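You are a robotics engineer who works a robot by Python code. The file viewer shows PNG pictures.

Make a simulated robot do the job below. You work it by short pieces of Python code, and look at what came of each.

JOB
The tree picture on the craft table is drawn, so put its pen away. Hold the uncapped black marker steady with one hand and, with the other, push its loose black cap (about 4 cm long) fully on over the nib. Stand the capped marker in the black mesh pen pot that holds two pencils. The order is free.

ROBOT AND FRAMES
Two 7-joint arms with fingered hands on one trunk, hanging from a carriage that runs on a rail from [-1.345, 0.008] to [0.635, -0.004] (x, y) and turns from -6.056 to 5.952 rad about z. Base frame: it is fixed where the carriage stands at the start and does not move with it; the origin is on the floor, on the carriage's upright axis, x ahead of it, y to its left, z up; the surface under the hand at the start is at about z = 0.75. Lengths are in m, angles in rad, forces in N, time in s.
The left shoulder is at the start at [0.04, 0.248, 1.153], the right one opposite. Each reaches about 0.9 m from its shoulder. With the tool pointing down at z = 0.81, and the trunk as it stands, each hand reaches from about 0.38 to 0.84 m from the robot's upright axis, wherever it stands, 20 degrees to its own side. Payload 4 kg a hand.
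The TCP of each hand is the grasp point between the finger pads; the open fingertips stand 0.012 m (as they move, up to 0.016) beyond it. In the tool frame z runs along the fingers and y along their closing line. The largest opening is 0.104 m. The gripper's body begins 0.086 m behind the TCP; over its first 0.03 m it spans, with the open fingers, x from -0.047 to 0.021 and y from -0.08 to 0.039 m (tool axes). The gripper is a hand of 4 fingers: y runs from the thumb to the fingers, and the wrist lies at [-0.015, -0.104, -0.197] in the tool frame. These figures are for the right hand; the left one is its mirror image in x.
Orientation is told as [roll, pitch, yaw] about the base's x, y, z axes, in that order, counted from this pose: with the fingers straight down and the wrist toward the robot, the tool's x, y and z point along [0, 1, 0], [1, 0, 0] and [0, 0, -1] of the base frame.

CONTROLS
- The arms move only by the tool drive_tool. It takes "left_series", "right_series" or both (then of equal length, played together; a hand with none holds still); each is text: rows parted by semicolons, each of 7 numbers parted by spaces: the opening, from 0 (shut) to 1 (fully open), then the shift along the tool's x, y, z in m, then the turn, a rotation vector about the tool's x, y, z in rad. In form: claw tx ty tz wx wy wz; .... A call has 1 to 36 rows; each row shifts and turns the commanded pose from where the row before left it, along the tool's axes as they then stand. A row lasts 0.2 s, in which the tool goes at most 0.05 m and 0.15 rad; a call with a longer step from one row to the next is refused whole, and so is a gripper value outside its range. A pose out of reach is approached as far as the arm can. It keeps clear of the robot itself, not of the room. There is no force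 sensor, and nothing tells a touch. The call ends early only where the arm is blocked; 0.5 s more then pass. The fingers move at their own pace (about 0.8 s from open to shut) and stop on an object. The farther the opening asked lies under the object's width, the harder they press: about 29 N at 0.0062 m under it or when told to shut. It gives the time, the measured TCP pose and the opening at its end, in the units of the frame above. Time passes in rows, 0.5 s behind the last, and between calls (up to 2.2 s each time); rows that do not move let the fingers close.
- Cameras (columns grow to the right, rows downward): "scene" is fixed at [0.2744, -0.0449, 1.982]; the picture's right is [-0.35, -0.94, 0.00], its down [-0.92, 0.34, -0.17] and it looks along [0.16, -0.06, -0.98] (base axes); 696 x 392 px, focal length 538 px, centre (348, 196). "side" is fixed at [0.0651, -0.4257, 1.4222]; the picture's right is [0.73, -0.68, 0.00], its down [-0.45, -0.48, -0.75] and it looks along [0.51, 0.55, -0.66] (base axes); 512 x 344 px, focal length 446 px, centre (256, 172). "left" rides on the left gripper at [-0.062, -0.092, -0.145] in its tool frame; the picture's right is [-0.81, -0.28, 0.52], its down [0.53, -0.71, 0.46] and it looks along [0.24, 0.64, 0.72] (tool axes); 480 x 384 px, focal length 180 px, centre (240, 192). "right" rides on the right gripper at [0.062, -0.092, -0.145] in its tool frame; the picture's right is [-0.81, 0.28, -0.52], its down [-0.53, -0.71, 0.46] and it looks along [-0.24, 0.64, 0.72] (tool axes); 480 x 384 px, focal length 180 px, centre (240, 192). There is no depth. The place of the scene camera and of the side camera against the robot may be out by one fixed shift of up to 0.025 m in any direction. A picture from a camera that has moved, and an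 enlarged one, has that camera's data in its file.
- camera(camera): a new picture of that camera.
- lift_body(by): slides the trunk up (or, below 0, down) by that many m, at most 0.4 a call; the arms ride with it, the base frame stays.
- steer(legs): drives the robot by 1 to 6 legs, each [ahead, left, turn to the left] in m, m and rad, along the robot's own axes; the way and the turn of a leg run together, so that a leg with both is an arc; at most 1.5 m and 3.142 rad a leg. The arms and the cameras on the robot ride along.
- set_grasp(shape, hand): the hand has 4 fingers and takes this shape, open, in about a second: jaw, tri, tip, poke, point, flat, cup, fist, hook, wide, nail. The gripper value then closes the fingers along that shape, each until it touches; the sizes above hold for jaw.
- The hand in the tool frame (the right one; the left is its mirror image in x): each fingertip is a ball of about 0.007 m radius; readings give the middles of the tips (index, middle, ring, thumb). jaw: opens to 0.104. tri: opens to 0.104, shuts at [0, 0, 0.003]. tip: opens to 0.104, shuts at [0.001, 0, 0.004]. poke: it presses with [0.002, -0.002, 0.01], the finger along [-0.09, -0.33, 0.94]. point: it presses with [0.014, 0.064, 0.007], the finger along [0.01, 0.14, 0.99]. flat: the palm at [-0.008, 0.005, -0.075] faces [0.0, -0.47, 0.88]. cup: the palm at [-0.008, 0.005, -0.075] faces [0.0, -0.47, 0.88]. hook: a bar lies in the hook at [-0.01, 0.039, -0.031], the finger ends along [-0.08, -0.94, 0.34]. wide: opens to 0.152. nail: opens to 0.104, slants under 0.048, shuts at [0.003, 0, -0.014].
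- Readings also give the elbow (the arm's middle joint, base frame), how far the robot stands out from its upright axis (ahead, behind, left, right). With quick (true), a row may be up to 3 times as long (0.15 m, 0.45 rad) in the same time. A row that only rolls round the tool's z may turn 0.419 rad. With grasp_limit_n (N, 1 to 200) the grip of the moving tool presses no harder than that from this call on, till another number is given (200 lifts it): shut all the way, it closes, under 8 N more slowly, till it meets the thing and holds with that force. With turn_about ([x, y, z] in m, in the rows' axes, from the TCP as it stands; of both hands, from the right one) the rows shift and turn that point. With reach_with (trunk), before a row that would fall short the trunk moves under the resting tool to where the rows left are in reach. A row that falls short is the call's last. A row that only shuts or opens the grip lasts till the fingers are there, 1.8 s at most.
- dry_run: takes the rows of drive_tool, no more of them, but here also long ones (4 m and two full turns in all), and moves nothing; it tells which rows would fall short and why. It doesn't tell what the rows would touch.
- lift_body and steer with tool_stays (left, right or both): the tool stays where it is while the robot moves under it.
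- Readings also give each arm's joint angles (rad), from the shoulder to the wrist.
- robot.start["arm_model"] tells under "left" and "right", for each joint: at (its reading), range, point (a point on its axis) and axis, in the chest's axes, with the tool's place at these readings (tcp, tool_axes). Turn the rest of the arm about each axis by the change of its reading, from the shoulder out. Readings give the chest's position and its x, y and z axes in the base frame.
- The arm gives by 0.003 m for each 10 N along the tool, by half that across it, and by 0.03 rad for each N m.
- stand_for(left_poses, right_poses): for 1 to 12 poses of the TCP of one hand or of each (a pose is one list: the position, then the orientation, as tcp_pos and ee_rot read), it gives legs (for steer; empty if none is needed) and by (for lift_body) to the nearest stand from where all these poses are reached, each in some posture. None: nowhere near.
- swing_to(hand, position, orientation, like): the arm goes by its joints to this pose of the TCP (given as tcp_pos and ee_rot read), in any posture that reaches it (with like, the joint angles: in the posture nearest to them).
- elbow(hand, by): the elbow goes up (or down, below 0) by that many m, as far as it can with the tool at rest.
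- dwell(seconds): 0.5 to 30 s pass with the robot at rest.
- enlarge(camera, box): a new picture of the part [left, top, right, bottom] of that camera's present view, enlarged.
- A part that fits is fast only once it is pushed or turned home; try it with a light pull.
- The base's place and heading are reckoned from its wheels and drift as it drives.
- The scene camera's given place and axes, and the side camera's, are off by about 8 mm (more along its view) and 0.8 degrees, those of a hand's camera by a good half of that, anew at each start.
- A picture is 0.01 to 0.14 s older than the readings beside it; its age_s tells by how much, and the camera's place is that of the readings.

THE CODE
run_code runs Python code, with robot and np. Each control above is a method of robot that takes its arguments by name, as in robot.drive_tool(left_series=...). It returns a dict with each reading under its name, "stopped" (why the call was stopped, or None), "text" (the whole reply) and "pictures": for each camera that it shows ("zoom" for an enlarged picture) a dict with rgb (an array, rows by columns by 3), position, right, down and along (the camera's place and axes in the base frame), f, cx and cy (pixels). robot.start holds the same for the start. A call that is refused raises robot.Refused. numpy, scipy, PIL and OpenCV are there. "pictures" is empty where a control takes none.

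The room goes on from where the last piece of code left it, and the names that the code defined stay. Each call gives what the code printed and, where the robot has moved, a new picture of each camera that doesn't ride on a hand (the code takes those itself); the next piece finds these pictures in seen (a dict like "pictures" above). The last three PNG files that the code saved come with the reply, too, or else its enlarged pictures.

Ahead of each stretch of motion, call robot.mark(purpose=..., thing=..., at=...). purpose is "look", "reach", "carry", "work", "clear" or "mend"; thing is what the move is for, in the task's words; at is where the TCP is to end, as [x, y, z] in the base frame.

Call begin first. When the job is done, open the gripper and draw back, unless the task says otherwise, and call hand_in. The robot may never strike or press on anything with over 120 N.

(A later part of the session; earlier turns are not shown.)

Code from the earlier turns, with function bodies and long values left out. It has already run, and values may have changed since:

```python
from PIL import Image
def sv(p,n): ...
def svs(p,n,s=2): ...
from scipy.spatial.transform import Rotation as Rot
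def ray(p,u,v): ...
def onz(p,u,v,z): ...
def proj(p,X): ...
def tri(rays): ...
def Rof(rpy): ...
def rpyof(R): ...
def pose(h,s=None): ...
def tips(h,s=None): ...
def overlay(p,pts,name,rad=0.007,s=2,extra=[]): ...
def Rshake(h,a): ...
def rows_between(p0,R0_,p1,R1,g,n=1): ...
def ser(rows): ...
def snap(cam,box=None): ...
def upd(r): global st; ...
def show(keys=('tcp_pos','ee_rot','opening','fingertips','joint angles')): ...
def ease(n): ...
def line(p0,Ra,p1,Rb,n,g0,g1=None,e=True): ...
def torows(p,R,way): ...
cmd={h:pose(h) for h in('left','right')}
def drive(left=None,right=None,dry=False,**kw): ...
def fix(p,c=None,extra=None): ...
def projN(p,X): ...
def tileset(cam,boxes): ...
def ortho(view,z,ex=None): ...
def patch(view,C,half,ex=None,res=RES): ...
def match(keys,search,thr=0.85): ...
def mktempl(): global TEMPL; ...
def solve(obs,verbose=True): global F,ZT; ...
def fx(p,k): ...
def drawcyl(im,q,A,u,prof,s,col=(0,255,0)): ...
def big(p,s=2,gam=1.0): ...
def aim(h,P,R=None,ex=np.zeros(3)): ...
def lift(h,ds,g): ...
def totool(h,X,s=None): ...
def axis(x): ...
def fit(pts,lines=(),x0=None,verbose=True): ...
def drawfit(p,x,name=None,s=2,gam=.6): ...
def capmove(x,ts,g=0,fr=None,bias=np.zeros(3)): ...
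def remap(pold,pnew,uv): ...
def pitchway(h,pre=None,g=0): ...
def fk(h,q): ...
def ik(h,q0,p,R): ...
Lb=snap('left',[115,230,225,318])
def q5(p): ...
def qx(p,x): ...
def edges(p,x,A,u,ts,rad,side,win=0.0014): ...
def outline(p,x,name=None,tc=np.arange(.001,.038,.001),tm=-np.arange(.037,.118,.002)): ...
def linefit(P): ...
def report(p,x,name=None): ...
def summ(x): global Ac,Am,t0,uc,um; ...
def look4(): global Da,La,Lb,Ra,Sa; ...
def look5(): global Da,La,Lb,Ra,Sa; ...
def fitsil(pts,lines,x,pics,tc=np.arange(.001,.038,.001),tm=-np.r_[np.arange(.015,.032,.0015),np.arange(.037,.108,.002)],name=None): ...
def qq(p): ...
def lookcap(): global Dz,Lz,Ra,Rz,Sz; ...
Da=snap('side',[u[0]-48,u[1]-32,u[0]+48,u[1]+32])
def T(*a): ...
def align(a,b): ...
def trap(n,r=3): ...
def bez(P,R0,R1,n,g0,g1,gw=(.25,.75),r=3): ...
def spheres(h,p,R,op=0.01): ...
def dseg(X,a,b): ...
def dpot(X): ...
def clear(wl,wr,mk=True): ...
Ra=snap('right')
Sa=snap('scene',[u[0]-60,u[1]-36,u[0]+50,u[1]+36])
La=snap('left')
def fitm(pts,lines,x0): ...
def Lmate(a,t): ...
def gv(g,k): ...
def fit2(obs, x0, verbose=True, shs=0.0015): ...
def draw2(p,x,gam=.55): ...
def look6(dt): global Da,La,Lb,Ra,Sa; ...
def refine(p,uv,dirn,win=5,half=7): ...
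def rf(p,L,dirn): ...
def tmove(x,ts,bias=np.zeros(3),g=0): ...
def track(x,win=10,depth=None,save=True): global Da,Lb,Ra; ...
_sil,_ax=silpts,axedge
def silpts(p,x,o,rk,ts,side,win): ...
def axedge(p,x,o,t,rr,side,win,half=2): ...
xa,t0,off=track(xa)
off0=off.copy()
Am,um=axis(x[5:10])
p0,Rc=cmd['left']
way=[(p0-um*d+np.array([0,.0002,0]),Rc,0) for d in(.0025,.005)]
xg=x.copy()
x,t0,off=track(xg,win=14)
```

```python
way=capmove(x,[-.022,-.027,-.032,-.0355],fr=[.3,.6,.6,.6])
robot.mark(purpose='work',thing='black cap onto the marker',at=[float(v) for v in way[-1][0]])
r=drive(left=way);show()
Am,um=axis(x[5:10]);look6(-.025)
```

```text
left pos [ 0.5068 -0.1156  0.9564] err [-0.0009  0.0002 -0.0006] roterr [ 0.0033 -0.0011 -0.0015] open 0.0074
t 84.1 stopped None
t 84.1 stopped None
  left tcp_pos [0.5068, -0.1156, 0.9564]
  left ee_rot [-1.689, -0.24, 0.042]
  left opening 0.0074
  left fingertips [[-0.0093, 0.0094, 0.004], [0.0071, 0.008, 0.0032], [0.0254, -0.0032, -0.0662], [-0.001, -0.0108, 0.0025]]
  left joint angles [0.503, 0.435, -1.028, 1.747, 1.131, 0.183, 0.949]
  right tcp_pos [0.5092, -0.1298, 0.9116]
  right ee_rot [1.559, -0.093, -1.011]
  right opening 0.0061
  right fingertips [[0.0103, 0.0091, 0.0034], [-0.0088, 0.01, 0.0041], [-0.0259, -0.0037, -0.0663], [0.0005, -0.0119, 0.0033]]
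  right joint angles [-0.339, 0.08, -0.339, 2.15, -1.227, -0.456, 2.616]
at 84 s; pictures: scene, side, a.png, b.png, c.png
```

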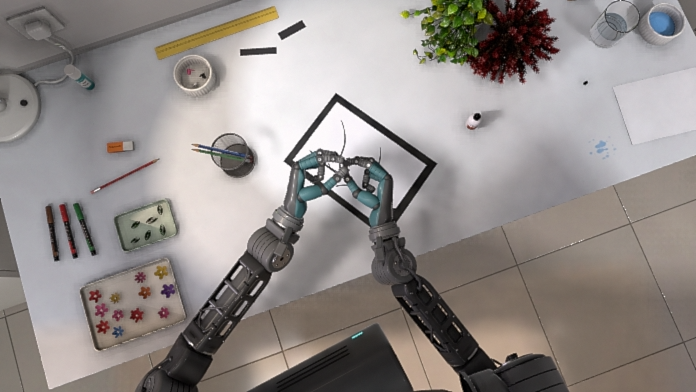

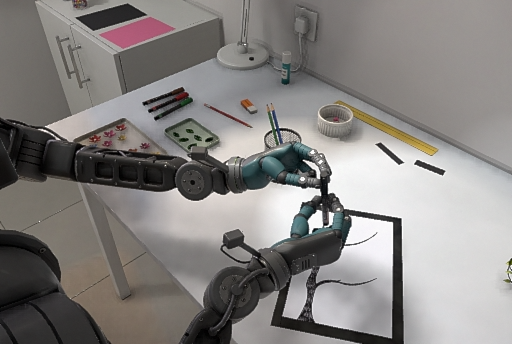

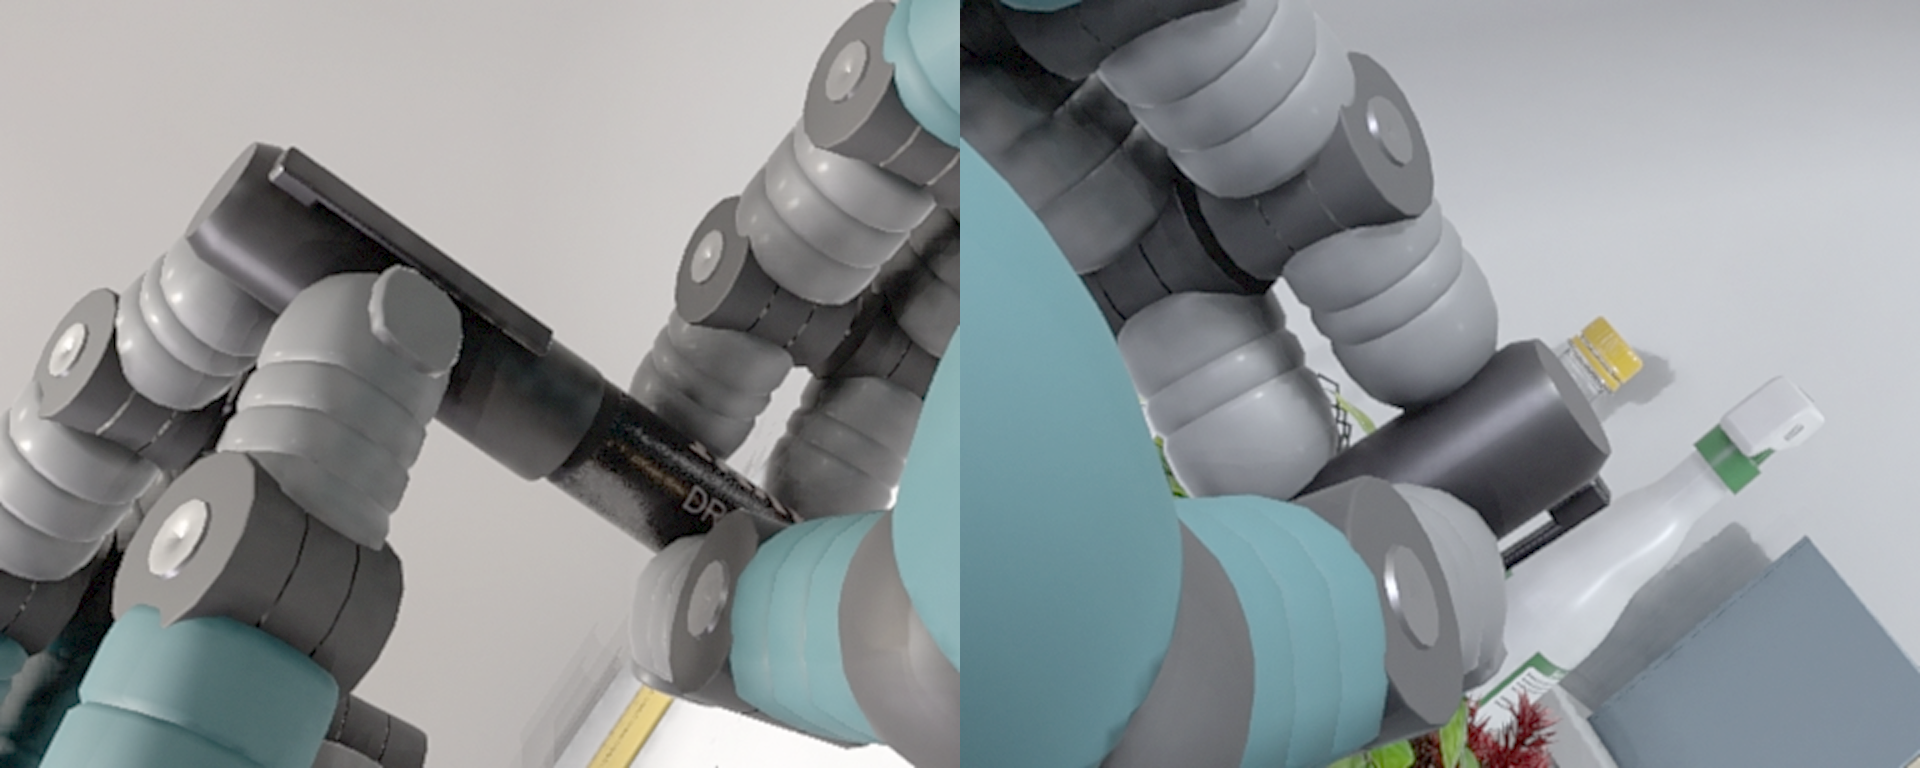

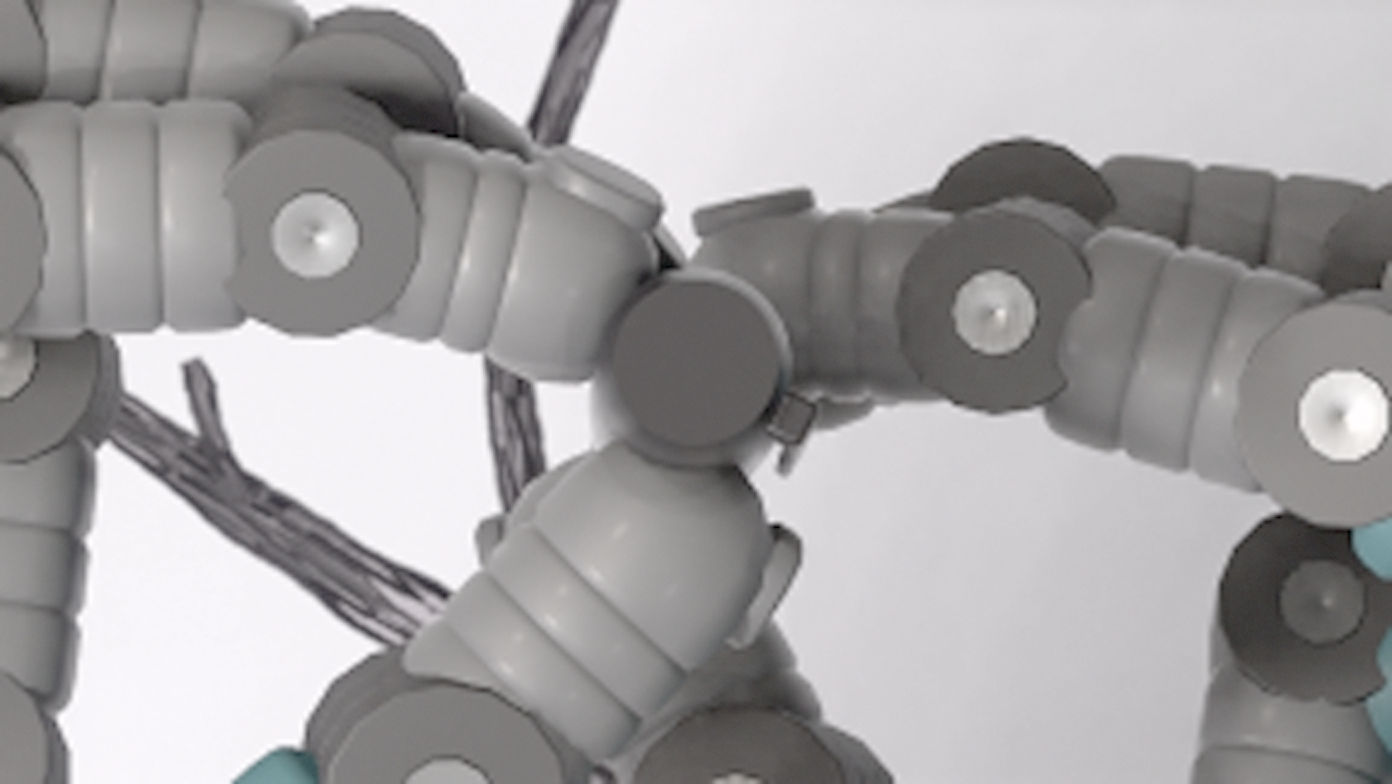

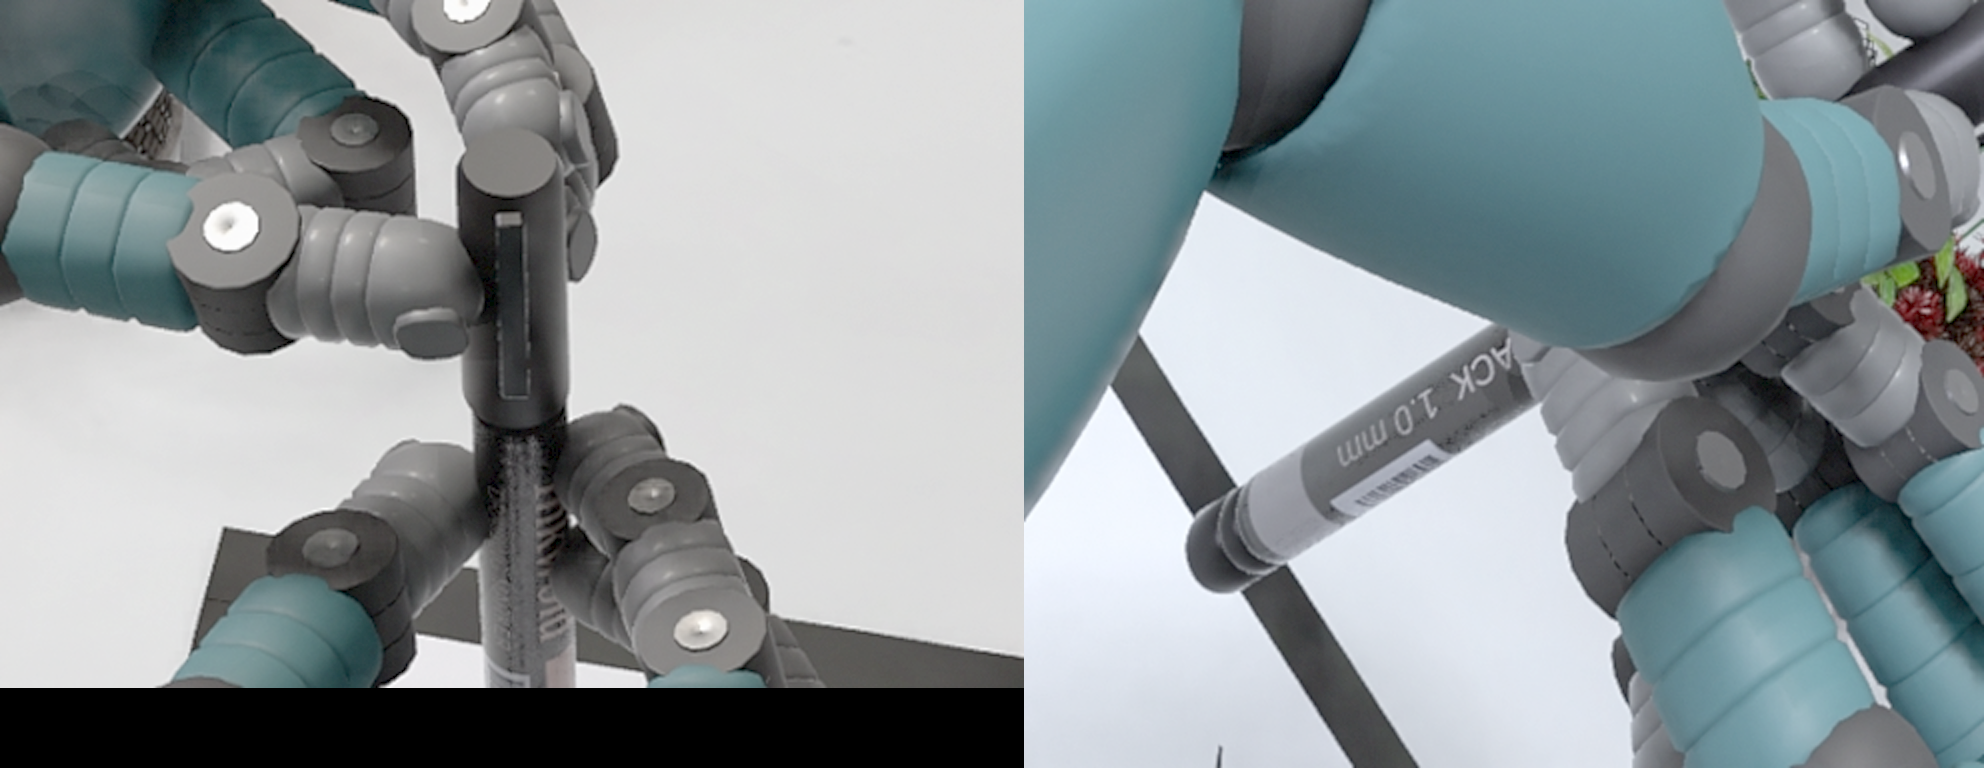

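```python
def avgsnap(cam,box,n=5):
    L=[snap(cam,box) for i in range(n)];p=dict(L[0]);p['rgb']=np.mean([l['rgb'].astype(float) for l in L],0).round().astype(np.uint8);return p
u=proj(qx(snap('right'),x),Am-um*.035);SEAM=[round(u[0])-18,round(u[1])-14,round(u[0])+22,round(u[1])+18];Z1=avgsnap('right',SEAM)
p0,Rc=cmd['left'];pm,Rm_=pose('left')
capc=pm+Rm_@np.array([0,-.001,.0078])           # cap axis at the level of the TCP
dR=Rot.from_rotvec(um*np.radians(-14)).as_matrix();Rn=dR@Rc
pn=capc-(dR@Rm_)@np.array([0,-.0005,.0022])+(p0-pm)+um*.001
way=[(p0+um*.0005,Rc,.2)]+line(p0+um*.0005,Rc,pn,Rn,3,.2,.2)
print(pn-p0);print(drive(left=way,dry=True)['text'][:200])
robot.mark(purpose='reach',thing='black cap',at=[float(v) for v in pn])
r=drive(left=way);show()
look6(-.025);Z2=avgsnap('right',SEAM)
Image.fromarray(np.hstack([big(Z1,2,.45),big(Z2,2,.45)])).save('c.png')
```

```text
[-0.0001 -0.0057  0.0016]
every row is in reach
left fingertips at the last pose, as now bent (base frame): [[0.515, -0.126, 0.968], [0.517, -0.127, 0.951], [0.525, -0.059, 0.927], [0.497, -0.122, 0.955]]
left pos [ 0.5082 -0.1198  0.958 ] err [ 0.0006  0.0017 -0.0006] roterr [ 0.0022  0.0026 -0.0019] open 0.0215
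t 86.2 stopped None
t 86.2 stopped None
  left tcp_pos [0.5082, -0.1198, 0.958]
  left ee_rot [-1.648, -0.243, -0.209]
  left opening 0.0215
  left fingertips [[-0.0086, 0.017, 0.0042], [0.0074, 0.0165, 0.0038], [0.0248, -0.007, -0.0556], [0.0003, -0.0174, 0.0033]]
  left joint angles [0.976, 0.532, -1.497, 1.62, 0.951, 0.408, 1.513]
  right tcp_pos [0.5088, -0.1298, 0.912]
  right ee_rot [1.559, -0.094, -1.009]
  right opening 0.0061
  right fingertips [[0.0103, 0.0091, 0.0034], [-0.0088, 0.01, 0.0041], [-0.0259, -0.0037, -0.0663], [0.0005, -0.0119, 0.0033]]
  right joint angles [-0.339, 0.08, -0.339, 2.15, -1.227, -0.456, 2.616]
at 86 s; pictures: scene, side, a.png, b.png, c.png
```

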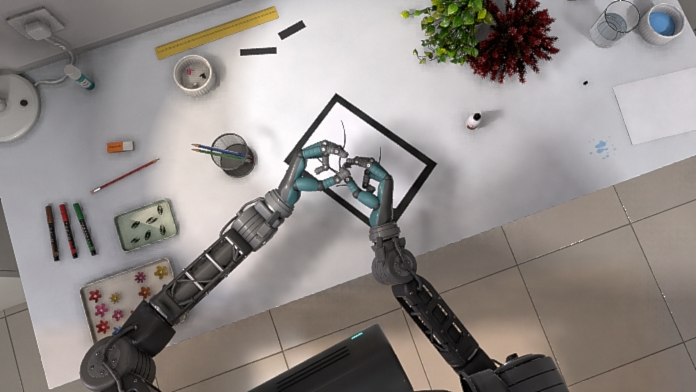

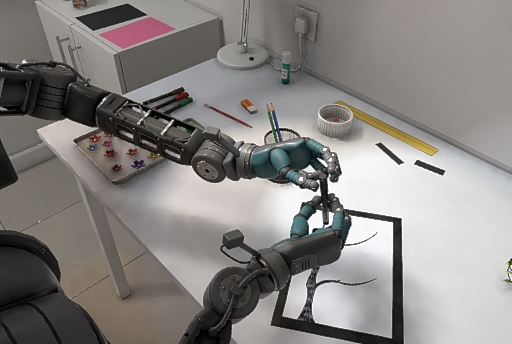

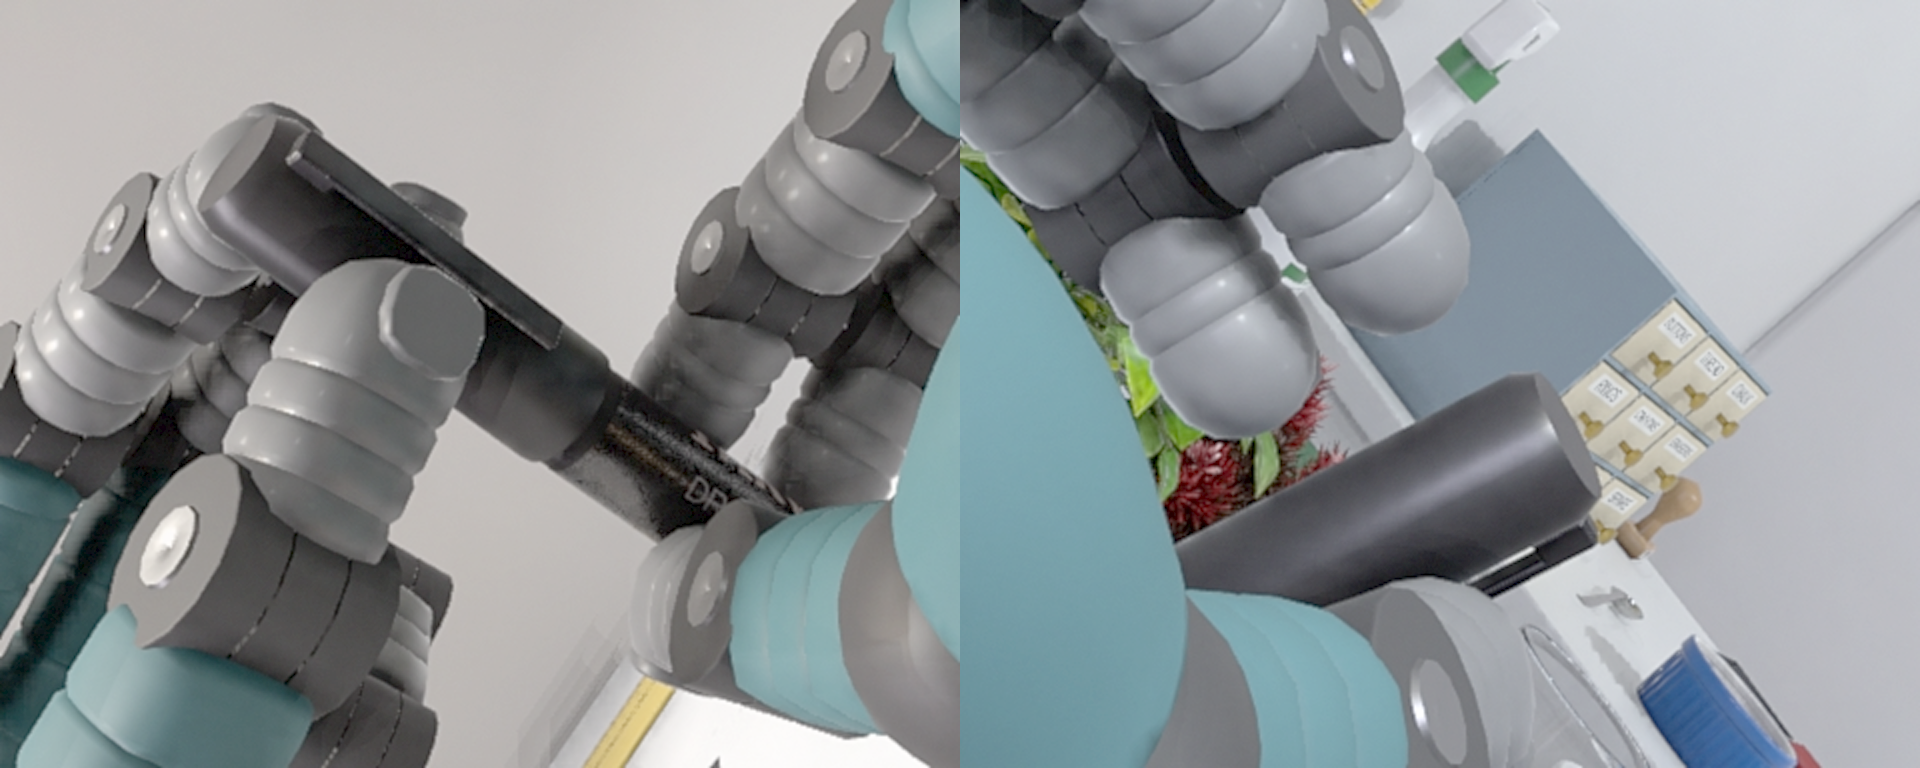

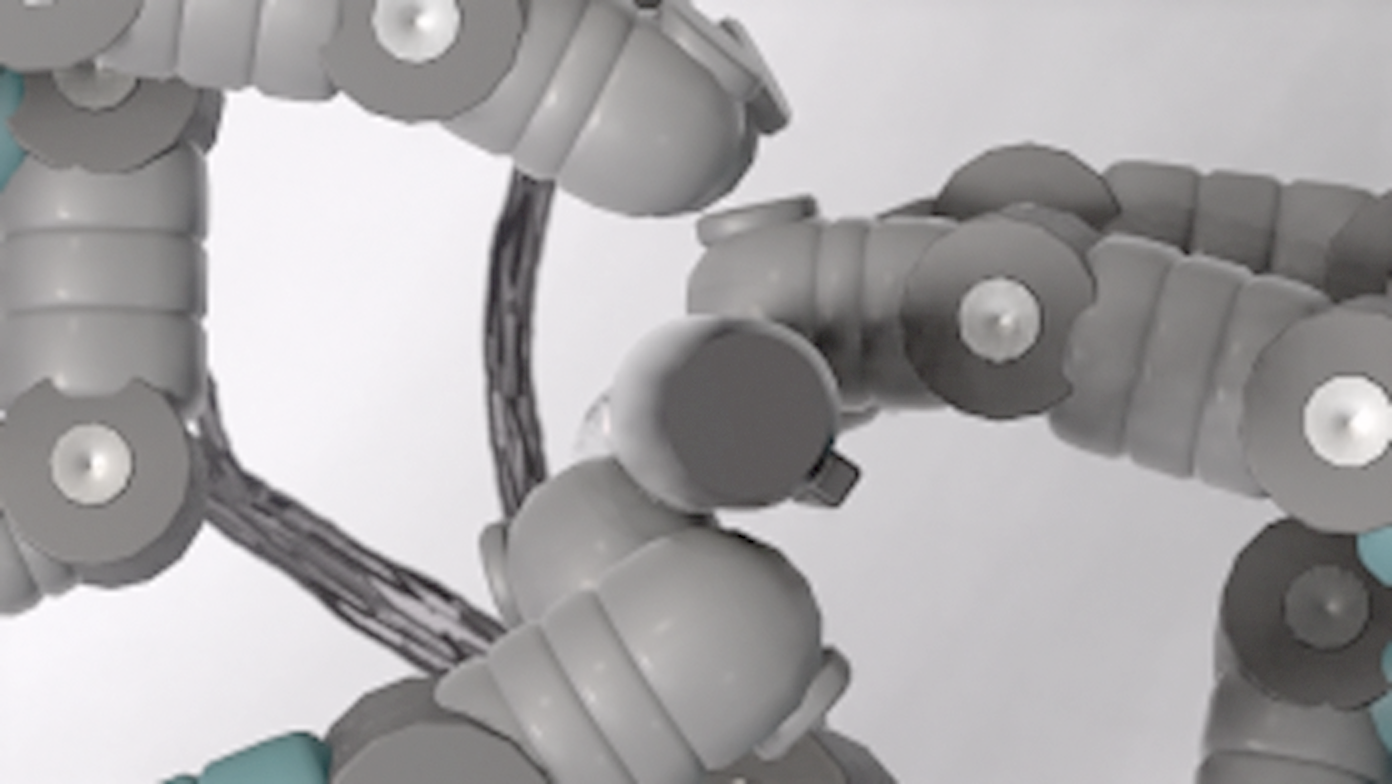

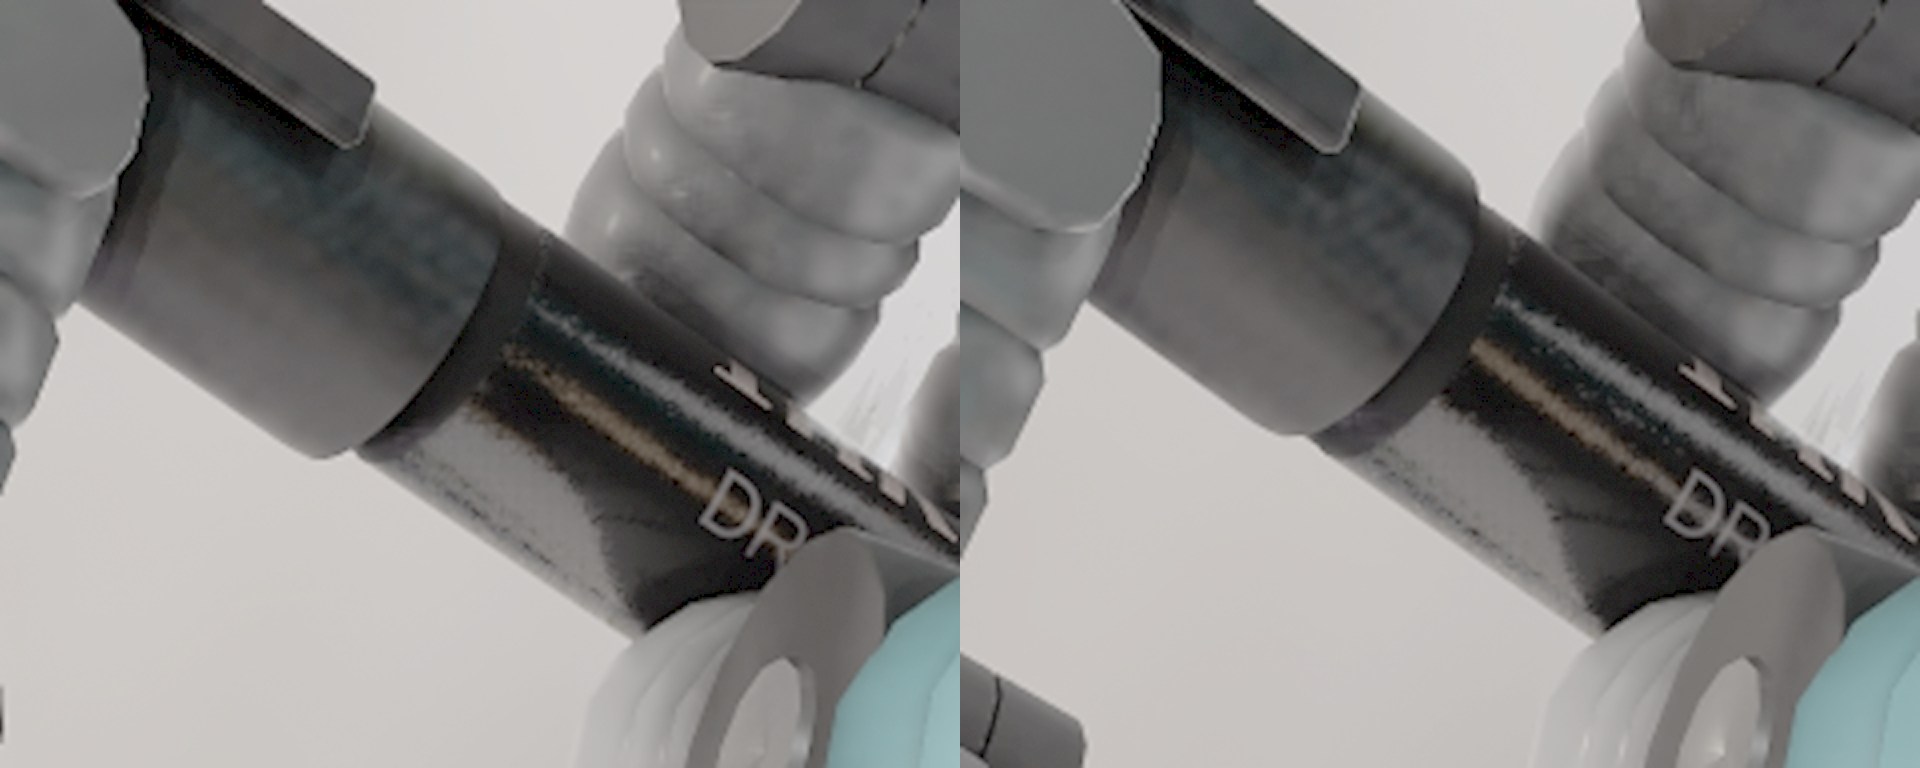

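```python
Image.fromarray(np.hstack([np.pad(big(Da,2,.55),((0,80),(0,0),(0,0))),big(Lb,2,.55)])).save('c.png')
X,e=tri([ray(qx(p,x),u/2,v/2) for p,u,v in[(Sa,745,413),(Ra,239,166),(La,606,434)]]);print(X,e,totool('left',X-x[10:13]))
overlay(qx(Sa,x),list(tips('left')[[0,1,3]])+list(tips('right')[[0,1,3]]),'b.png')
```

```text
[ 0.4997 -0.1256  0.9735] [0.0004 0.0005 0.0006] [-0.0168 -0.0033  0.0064]
at 86 s; pictures: c.png, b.png
```

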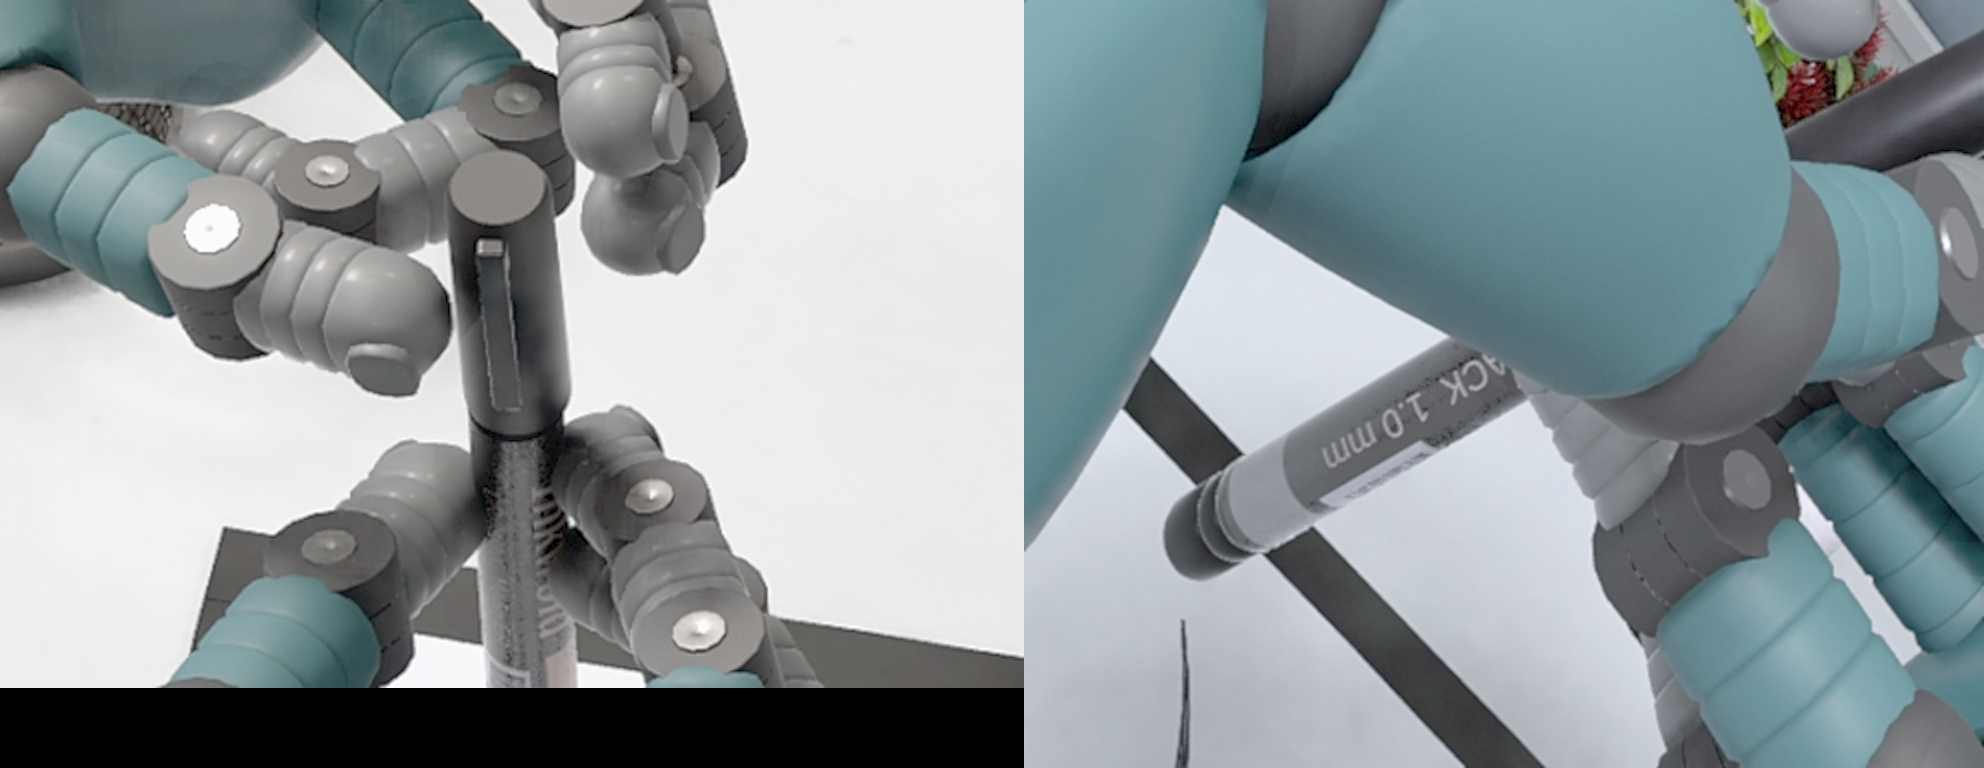

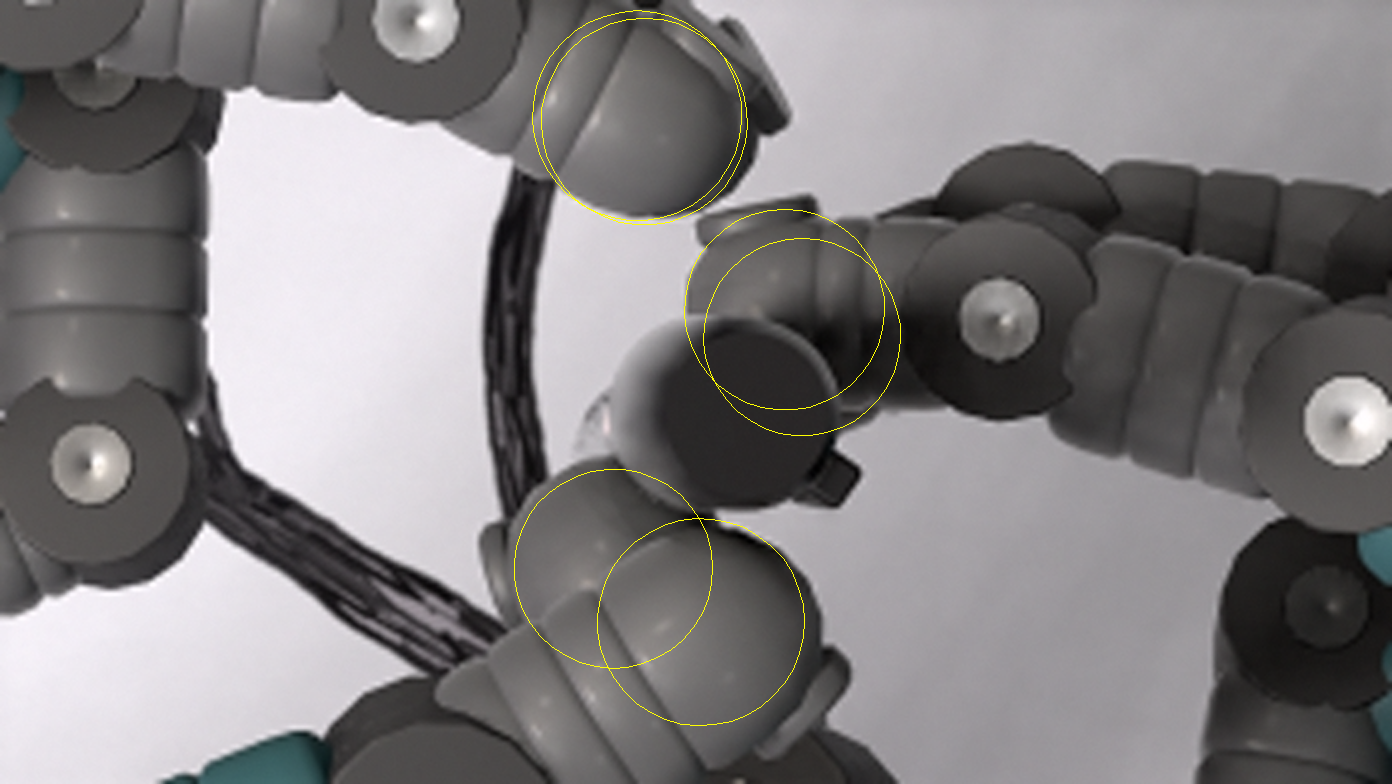

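```python
obs=[('p',Ra,'c','L',(239,166),.0003),('s',Ra,'c','rc',rf(Ra,[(580,340),(598,354),(470,418),(505,440),(240,259)],(340,245)),.00012),('p',Ra,'c',0,(573,412),.0005),
 ('s',Ra,'m','rb',rf(Ra,[(625,381),(570,478),(610,506),(645,531)],(378,260)),.00012),('a',Ra,'m',-.0358,'rb',[(598,440)],.0004),
 ('p',Da,'c','L',(497,188),.00015),('s',Da,'c','rc',rf(Da,[(450,240),(459,370),(558,235),(568,340)],(.09,1)),.00012),
 ('s',Da,'m','rb',rf(Da,[(471,436),(481,610),(486,670),(576,675)],(.06,1)),.00015),
 ('p',Sa,'c','L',(745,413),.0001),('a',Sa,'c',0,'rc',[(610,405),(625,355),(620,455)],.0002),('p',La,'c','L',(606,434),.0003),('s',La,'c','rc',rf(La,[(260,519),(360,464),(460,406),(400,594)],(1,-.56)),.0003),
 ('s',Lb,'m','rb',rf(Lb,[(230,461),(330,402),(420,348),(260,543),(370,480),(470,420)],(1,-.59)),.0002),('p',Lb,'m','tt',(172,540),.001)]
x0=x.copy();x0[:5]=[.5095,-.126,.934,-.24,.01];x0[5:10]=[.502,-.126,.967,-.2,0]
x=fit2(obs,x0);summ(x);print(x[10:22].round(4),-pose('left')[1][:,0])
Image.fromarray(np.hstack([draw2(Ra,x),draw2(La,x)])).save('a.png');Image.fromarray(draw2(Sa,x)).save('b.png')
```

```text
res [ 0.   0.1  0.8  0.7  0.5  0.7 -0.3  0.5  0.4  0.6 -0.1  0.4  0.9  0.7 -0.2 -0.  -0.2  1.4 -0.3  0.9 -0.8  2.2 -2.2  0.1 -0.1 -0.1  0.5 -0.1 -0.2  1.3  1.7
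 -1.4 -1.5  0.1 -6.6  0.4 -0.5 -0.7  0.2 -0.5  0.6 -2.3  0.5 -1.4 -1.   0.1  1.9  0.7  0.2 -0.   0.2 -0.2 -0.5  0.1 -0.1  0.3  0.7  0.   0.   1.   0.   0.
 -1.7]
{'L': 0.0409, 'rc': 0.0064, 'rt': 0.0054, 'rn': 0.0046, 'rb': 0.00575, 'tn': -0.0128, 'tc': -0.0345, 'tt': -0.1212}
+- [0.0004 0.0002 0.0006 0.006  0.0047]
depth -0.034020450871095655 offset [ 0.0008 -0.0002  0.0002] uc [-0.2399  0.0067  0.9708] um [-0.1894  0.0294  0.9815] 3.2323055647424876
cap in left tool [ 0.0249 -0.0019  0.0023] [-0.0158 -0.0018  0.0072]
marker in right tool -0.035 [ 0.0207 -0.0019 -0.0014]
marker in right tool -0.08 [-0.0237 -0.0004  0.0056]
[-0.002  -0.0015  0.0002  0.0028  0.0011  0.0003 -0.0001  0.0003 -0.0003 -0.0007  0.0001 -0.0001] [-0.2187  0.1252  0.9677]
at 86 s; pictures: a.png, b.png
```

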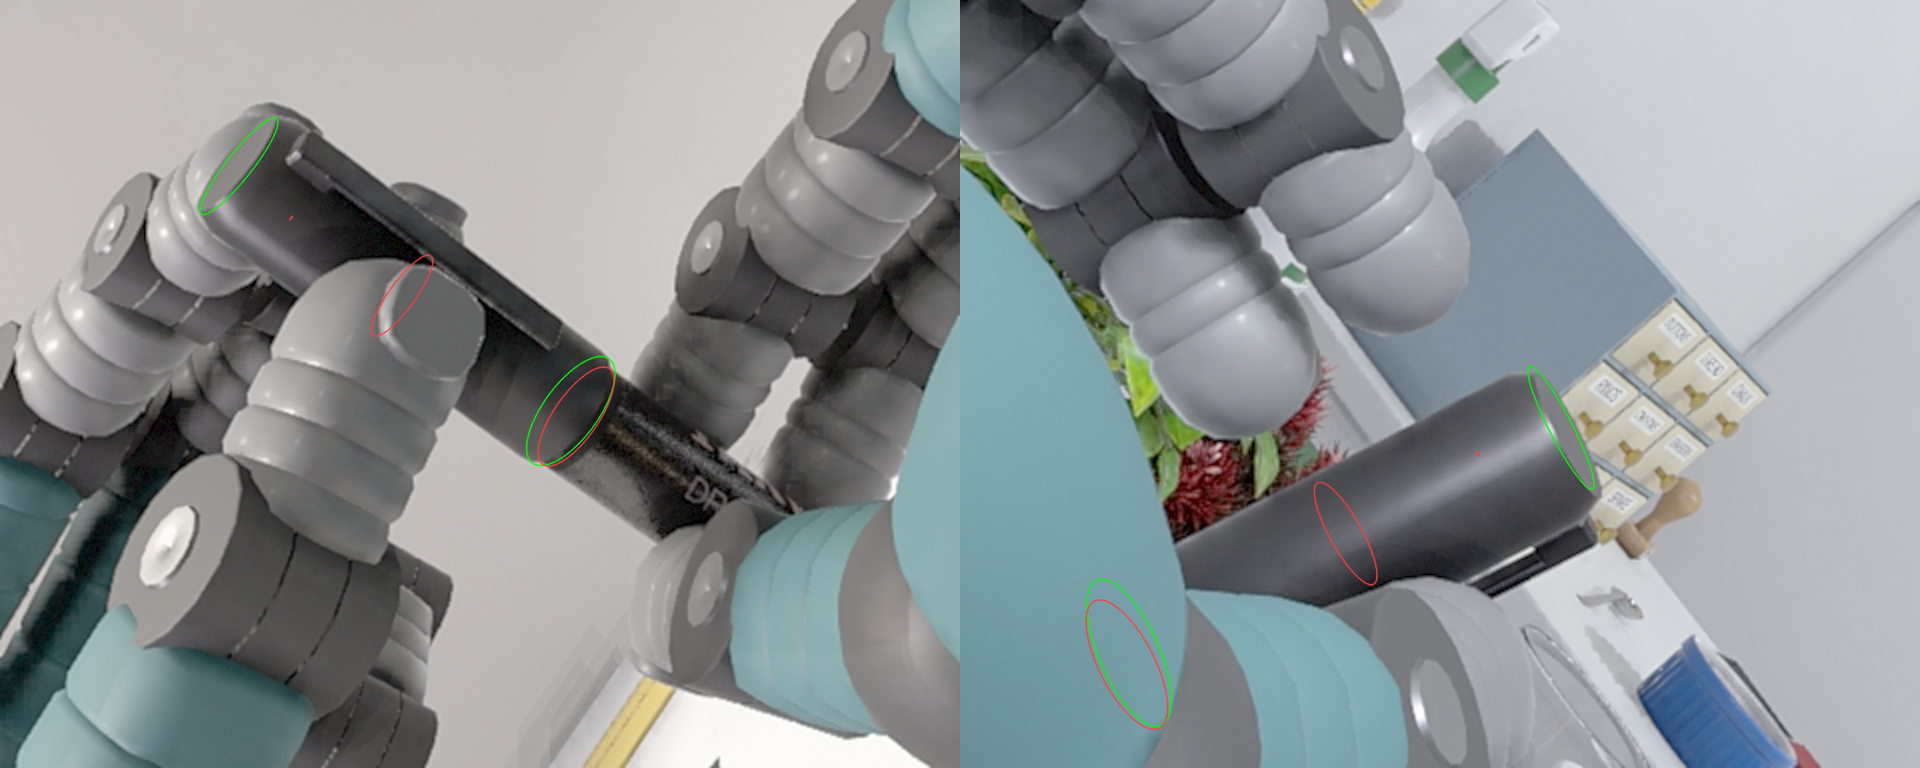

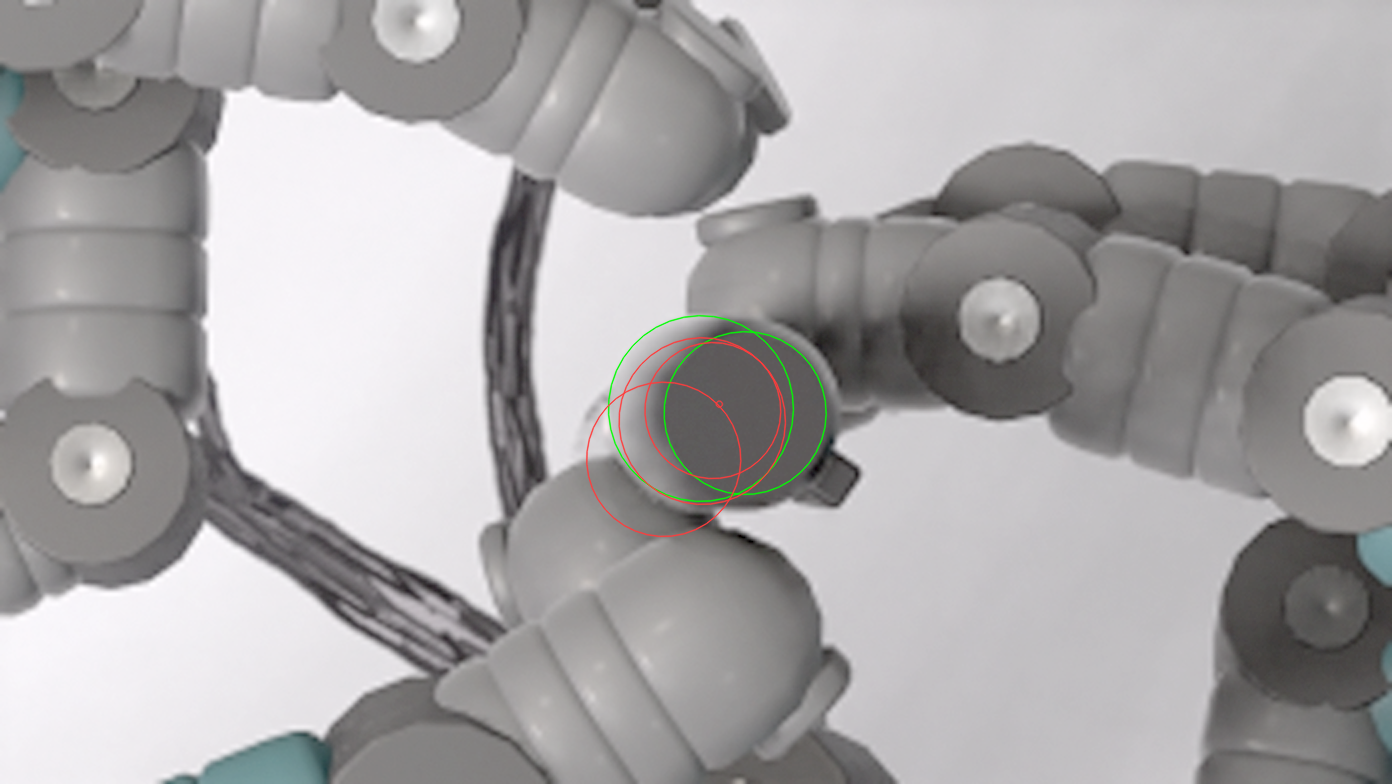

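```python
p0,Rc=cmd['left'];pm,Rm_=pose('left')
dR=align(-Rm_[:,0],um);Rn=dR@Rc
pn=p0+Rm_@np.array([0,-.0029,.0030])
way=line(p0,Rc,pn,Rn,2,.2,.2)
robot.mark(purpose='reach',thing='black cap',at=[float(v) for v in pn])
r=drive(left=way);show()
look6(-.025)
```

```text
left pos [ 0.5049 -0.1234  0.9565] err [ 0.0007  0.0005 -0.0016] roterr [0.0027 0.0012 0.0002] open 0.0215
t 87.1 stopped None
t 87.1 stopped None
  left tcp_pos [0.5049, -0.1234, 0.9565]
  left ee_rot [-1.559, -0.194, -0.209]
  left opening 0.0215
  left fingertips [[-0.0086, 0.017, 0.0042], [0.0074, 0.0165, 0.0038], [0.0248, -0.007, -0.0556], [0.0003, -0.0174, 0.0033]]
  left joint angles [0.948, 0.557, -1.433, 1.693, 1.0, 0.239, 1.433]
  right tcp_pos [0.509, -0.1299, 0.9121]
  right ee_rot [1.559, -0.094, -1.009]
  right opening 0.0062
  right fingertips [[0.009, 0.0091, 0.0038], [-0.0088, 0.01, 0.0041], [-0.0259, -0.0037, -0.0663], [0.0005, -0.0119, 0.0033]]
  right joint angles [-0.339, 0.082, -0.339, 2.15, -1.227, -0.456, 2.616]
at 87 s; pictures: scene, side, a.png, b.png, c.png
```

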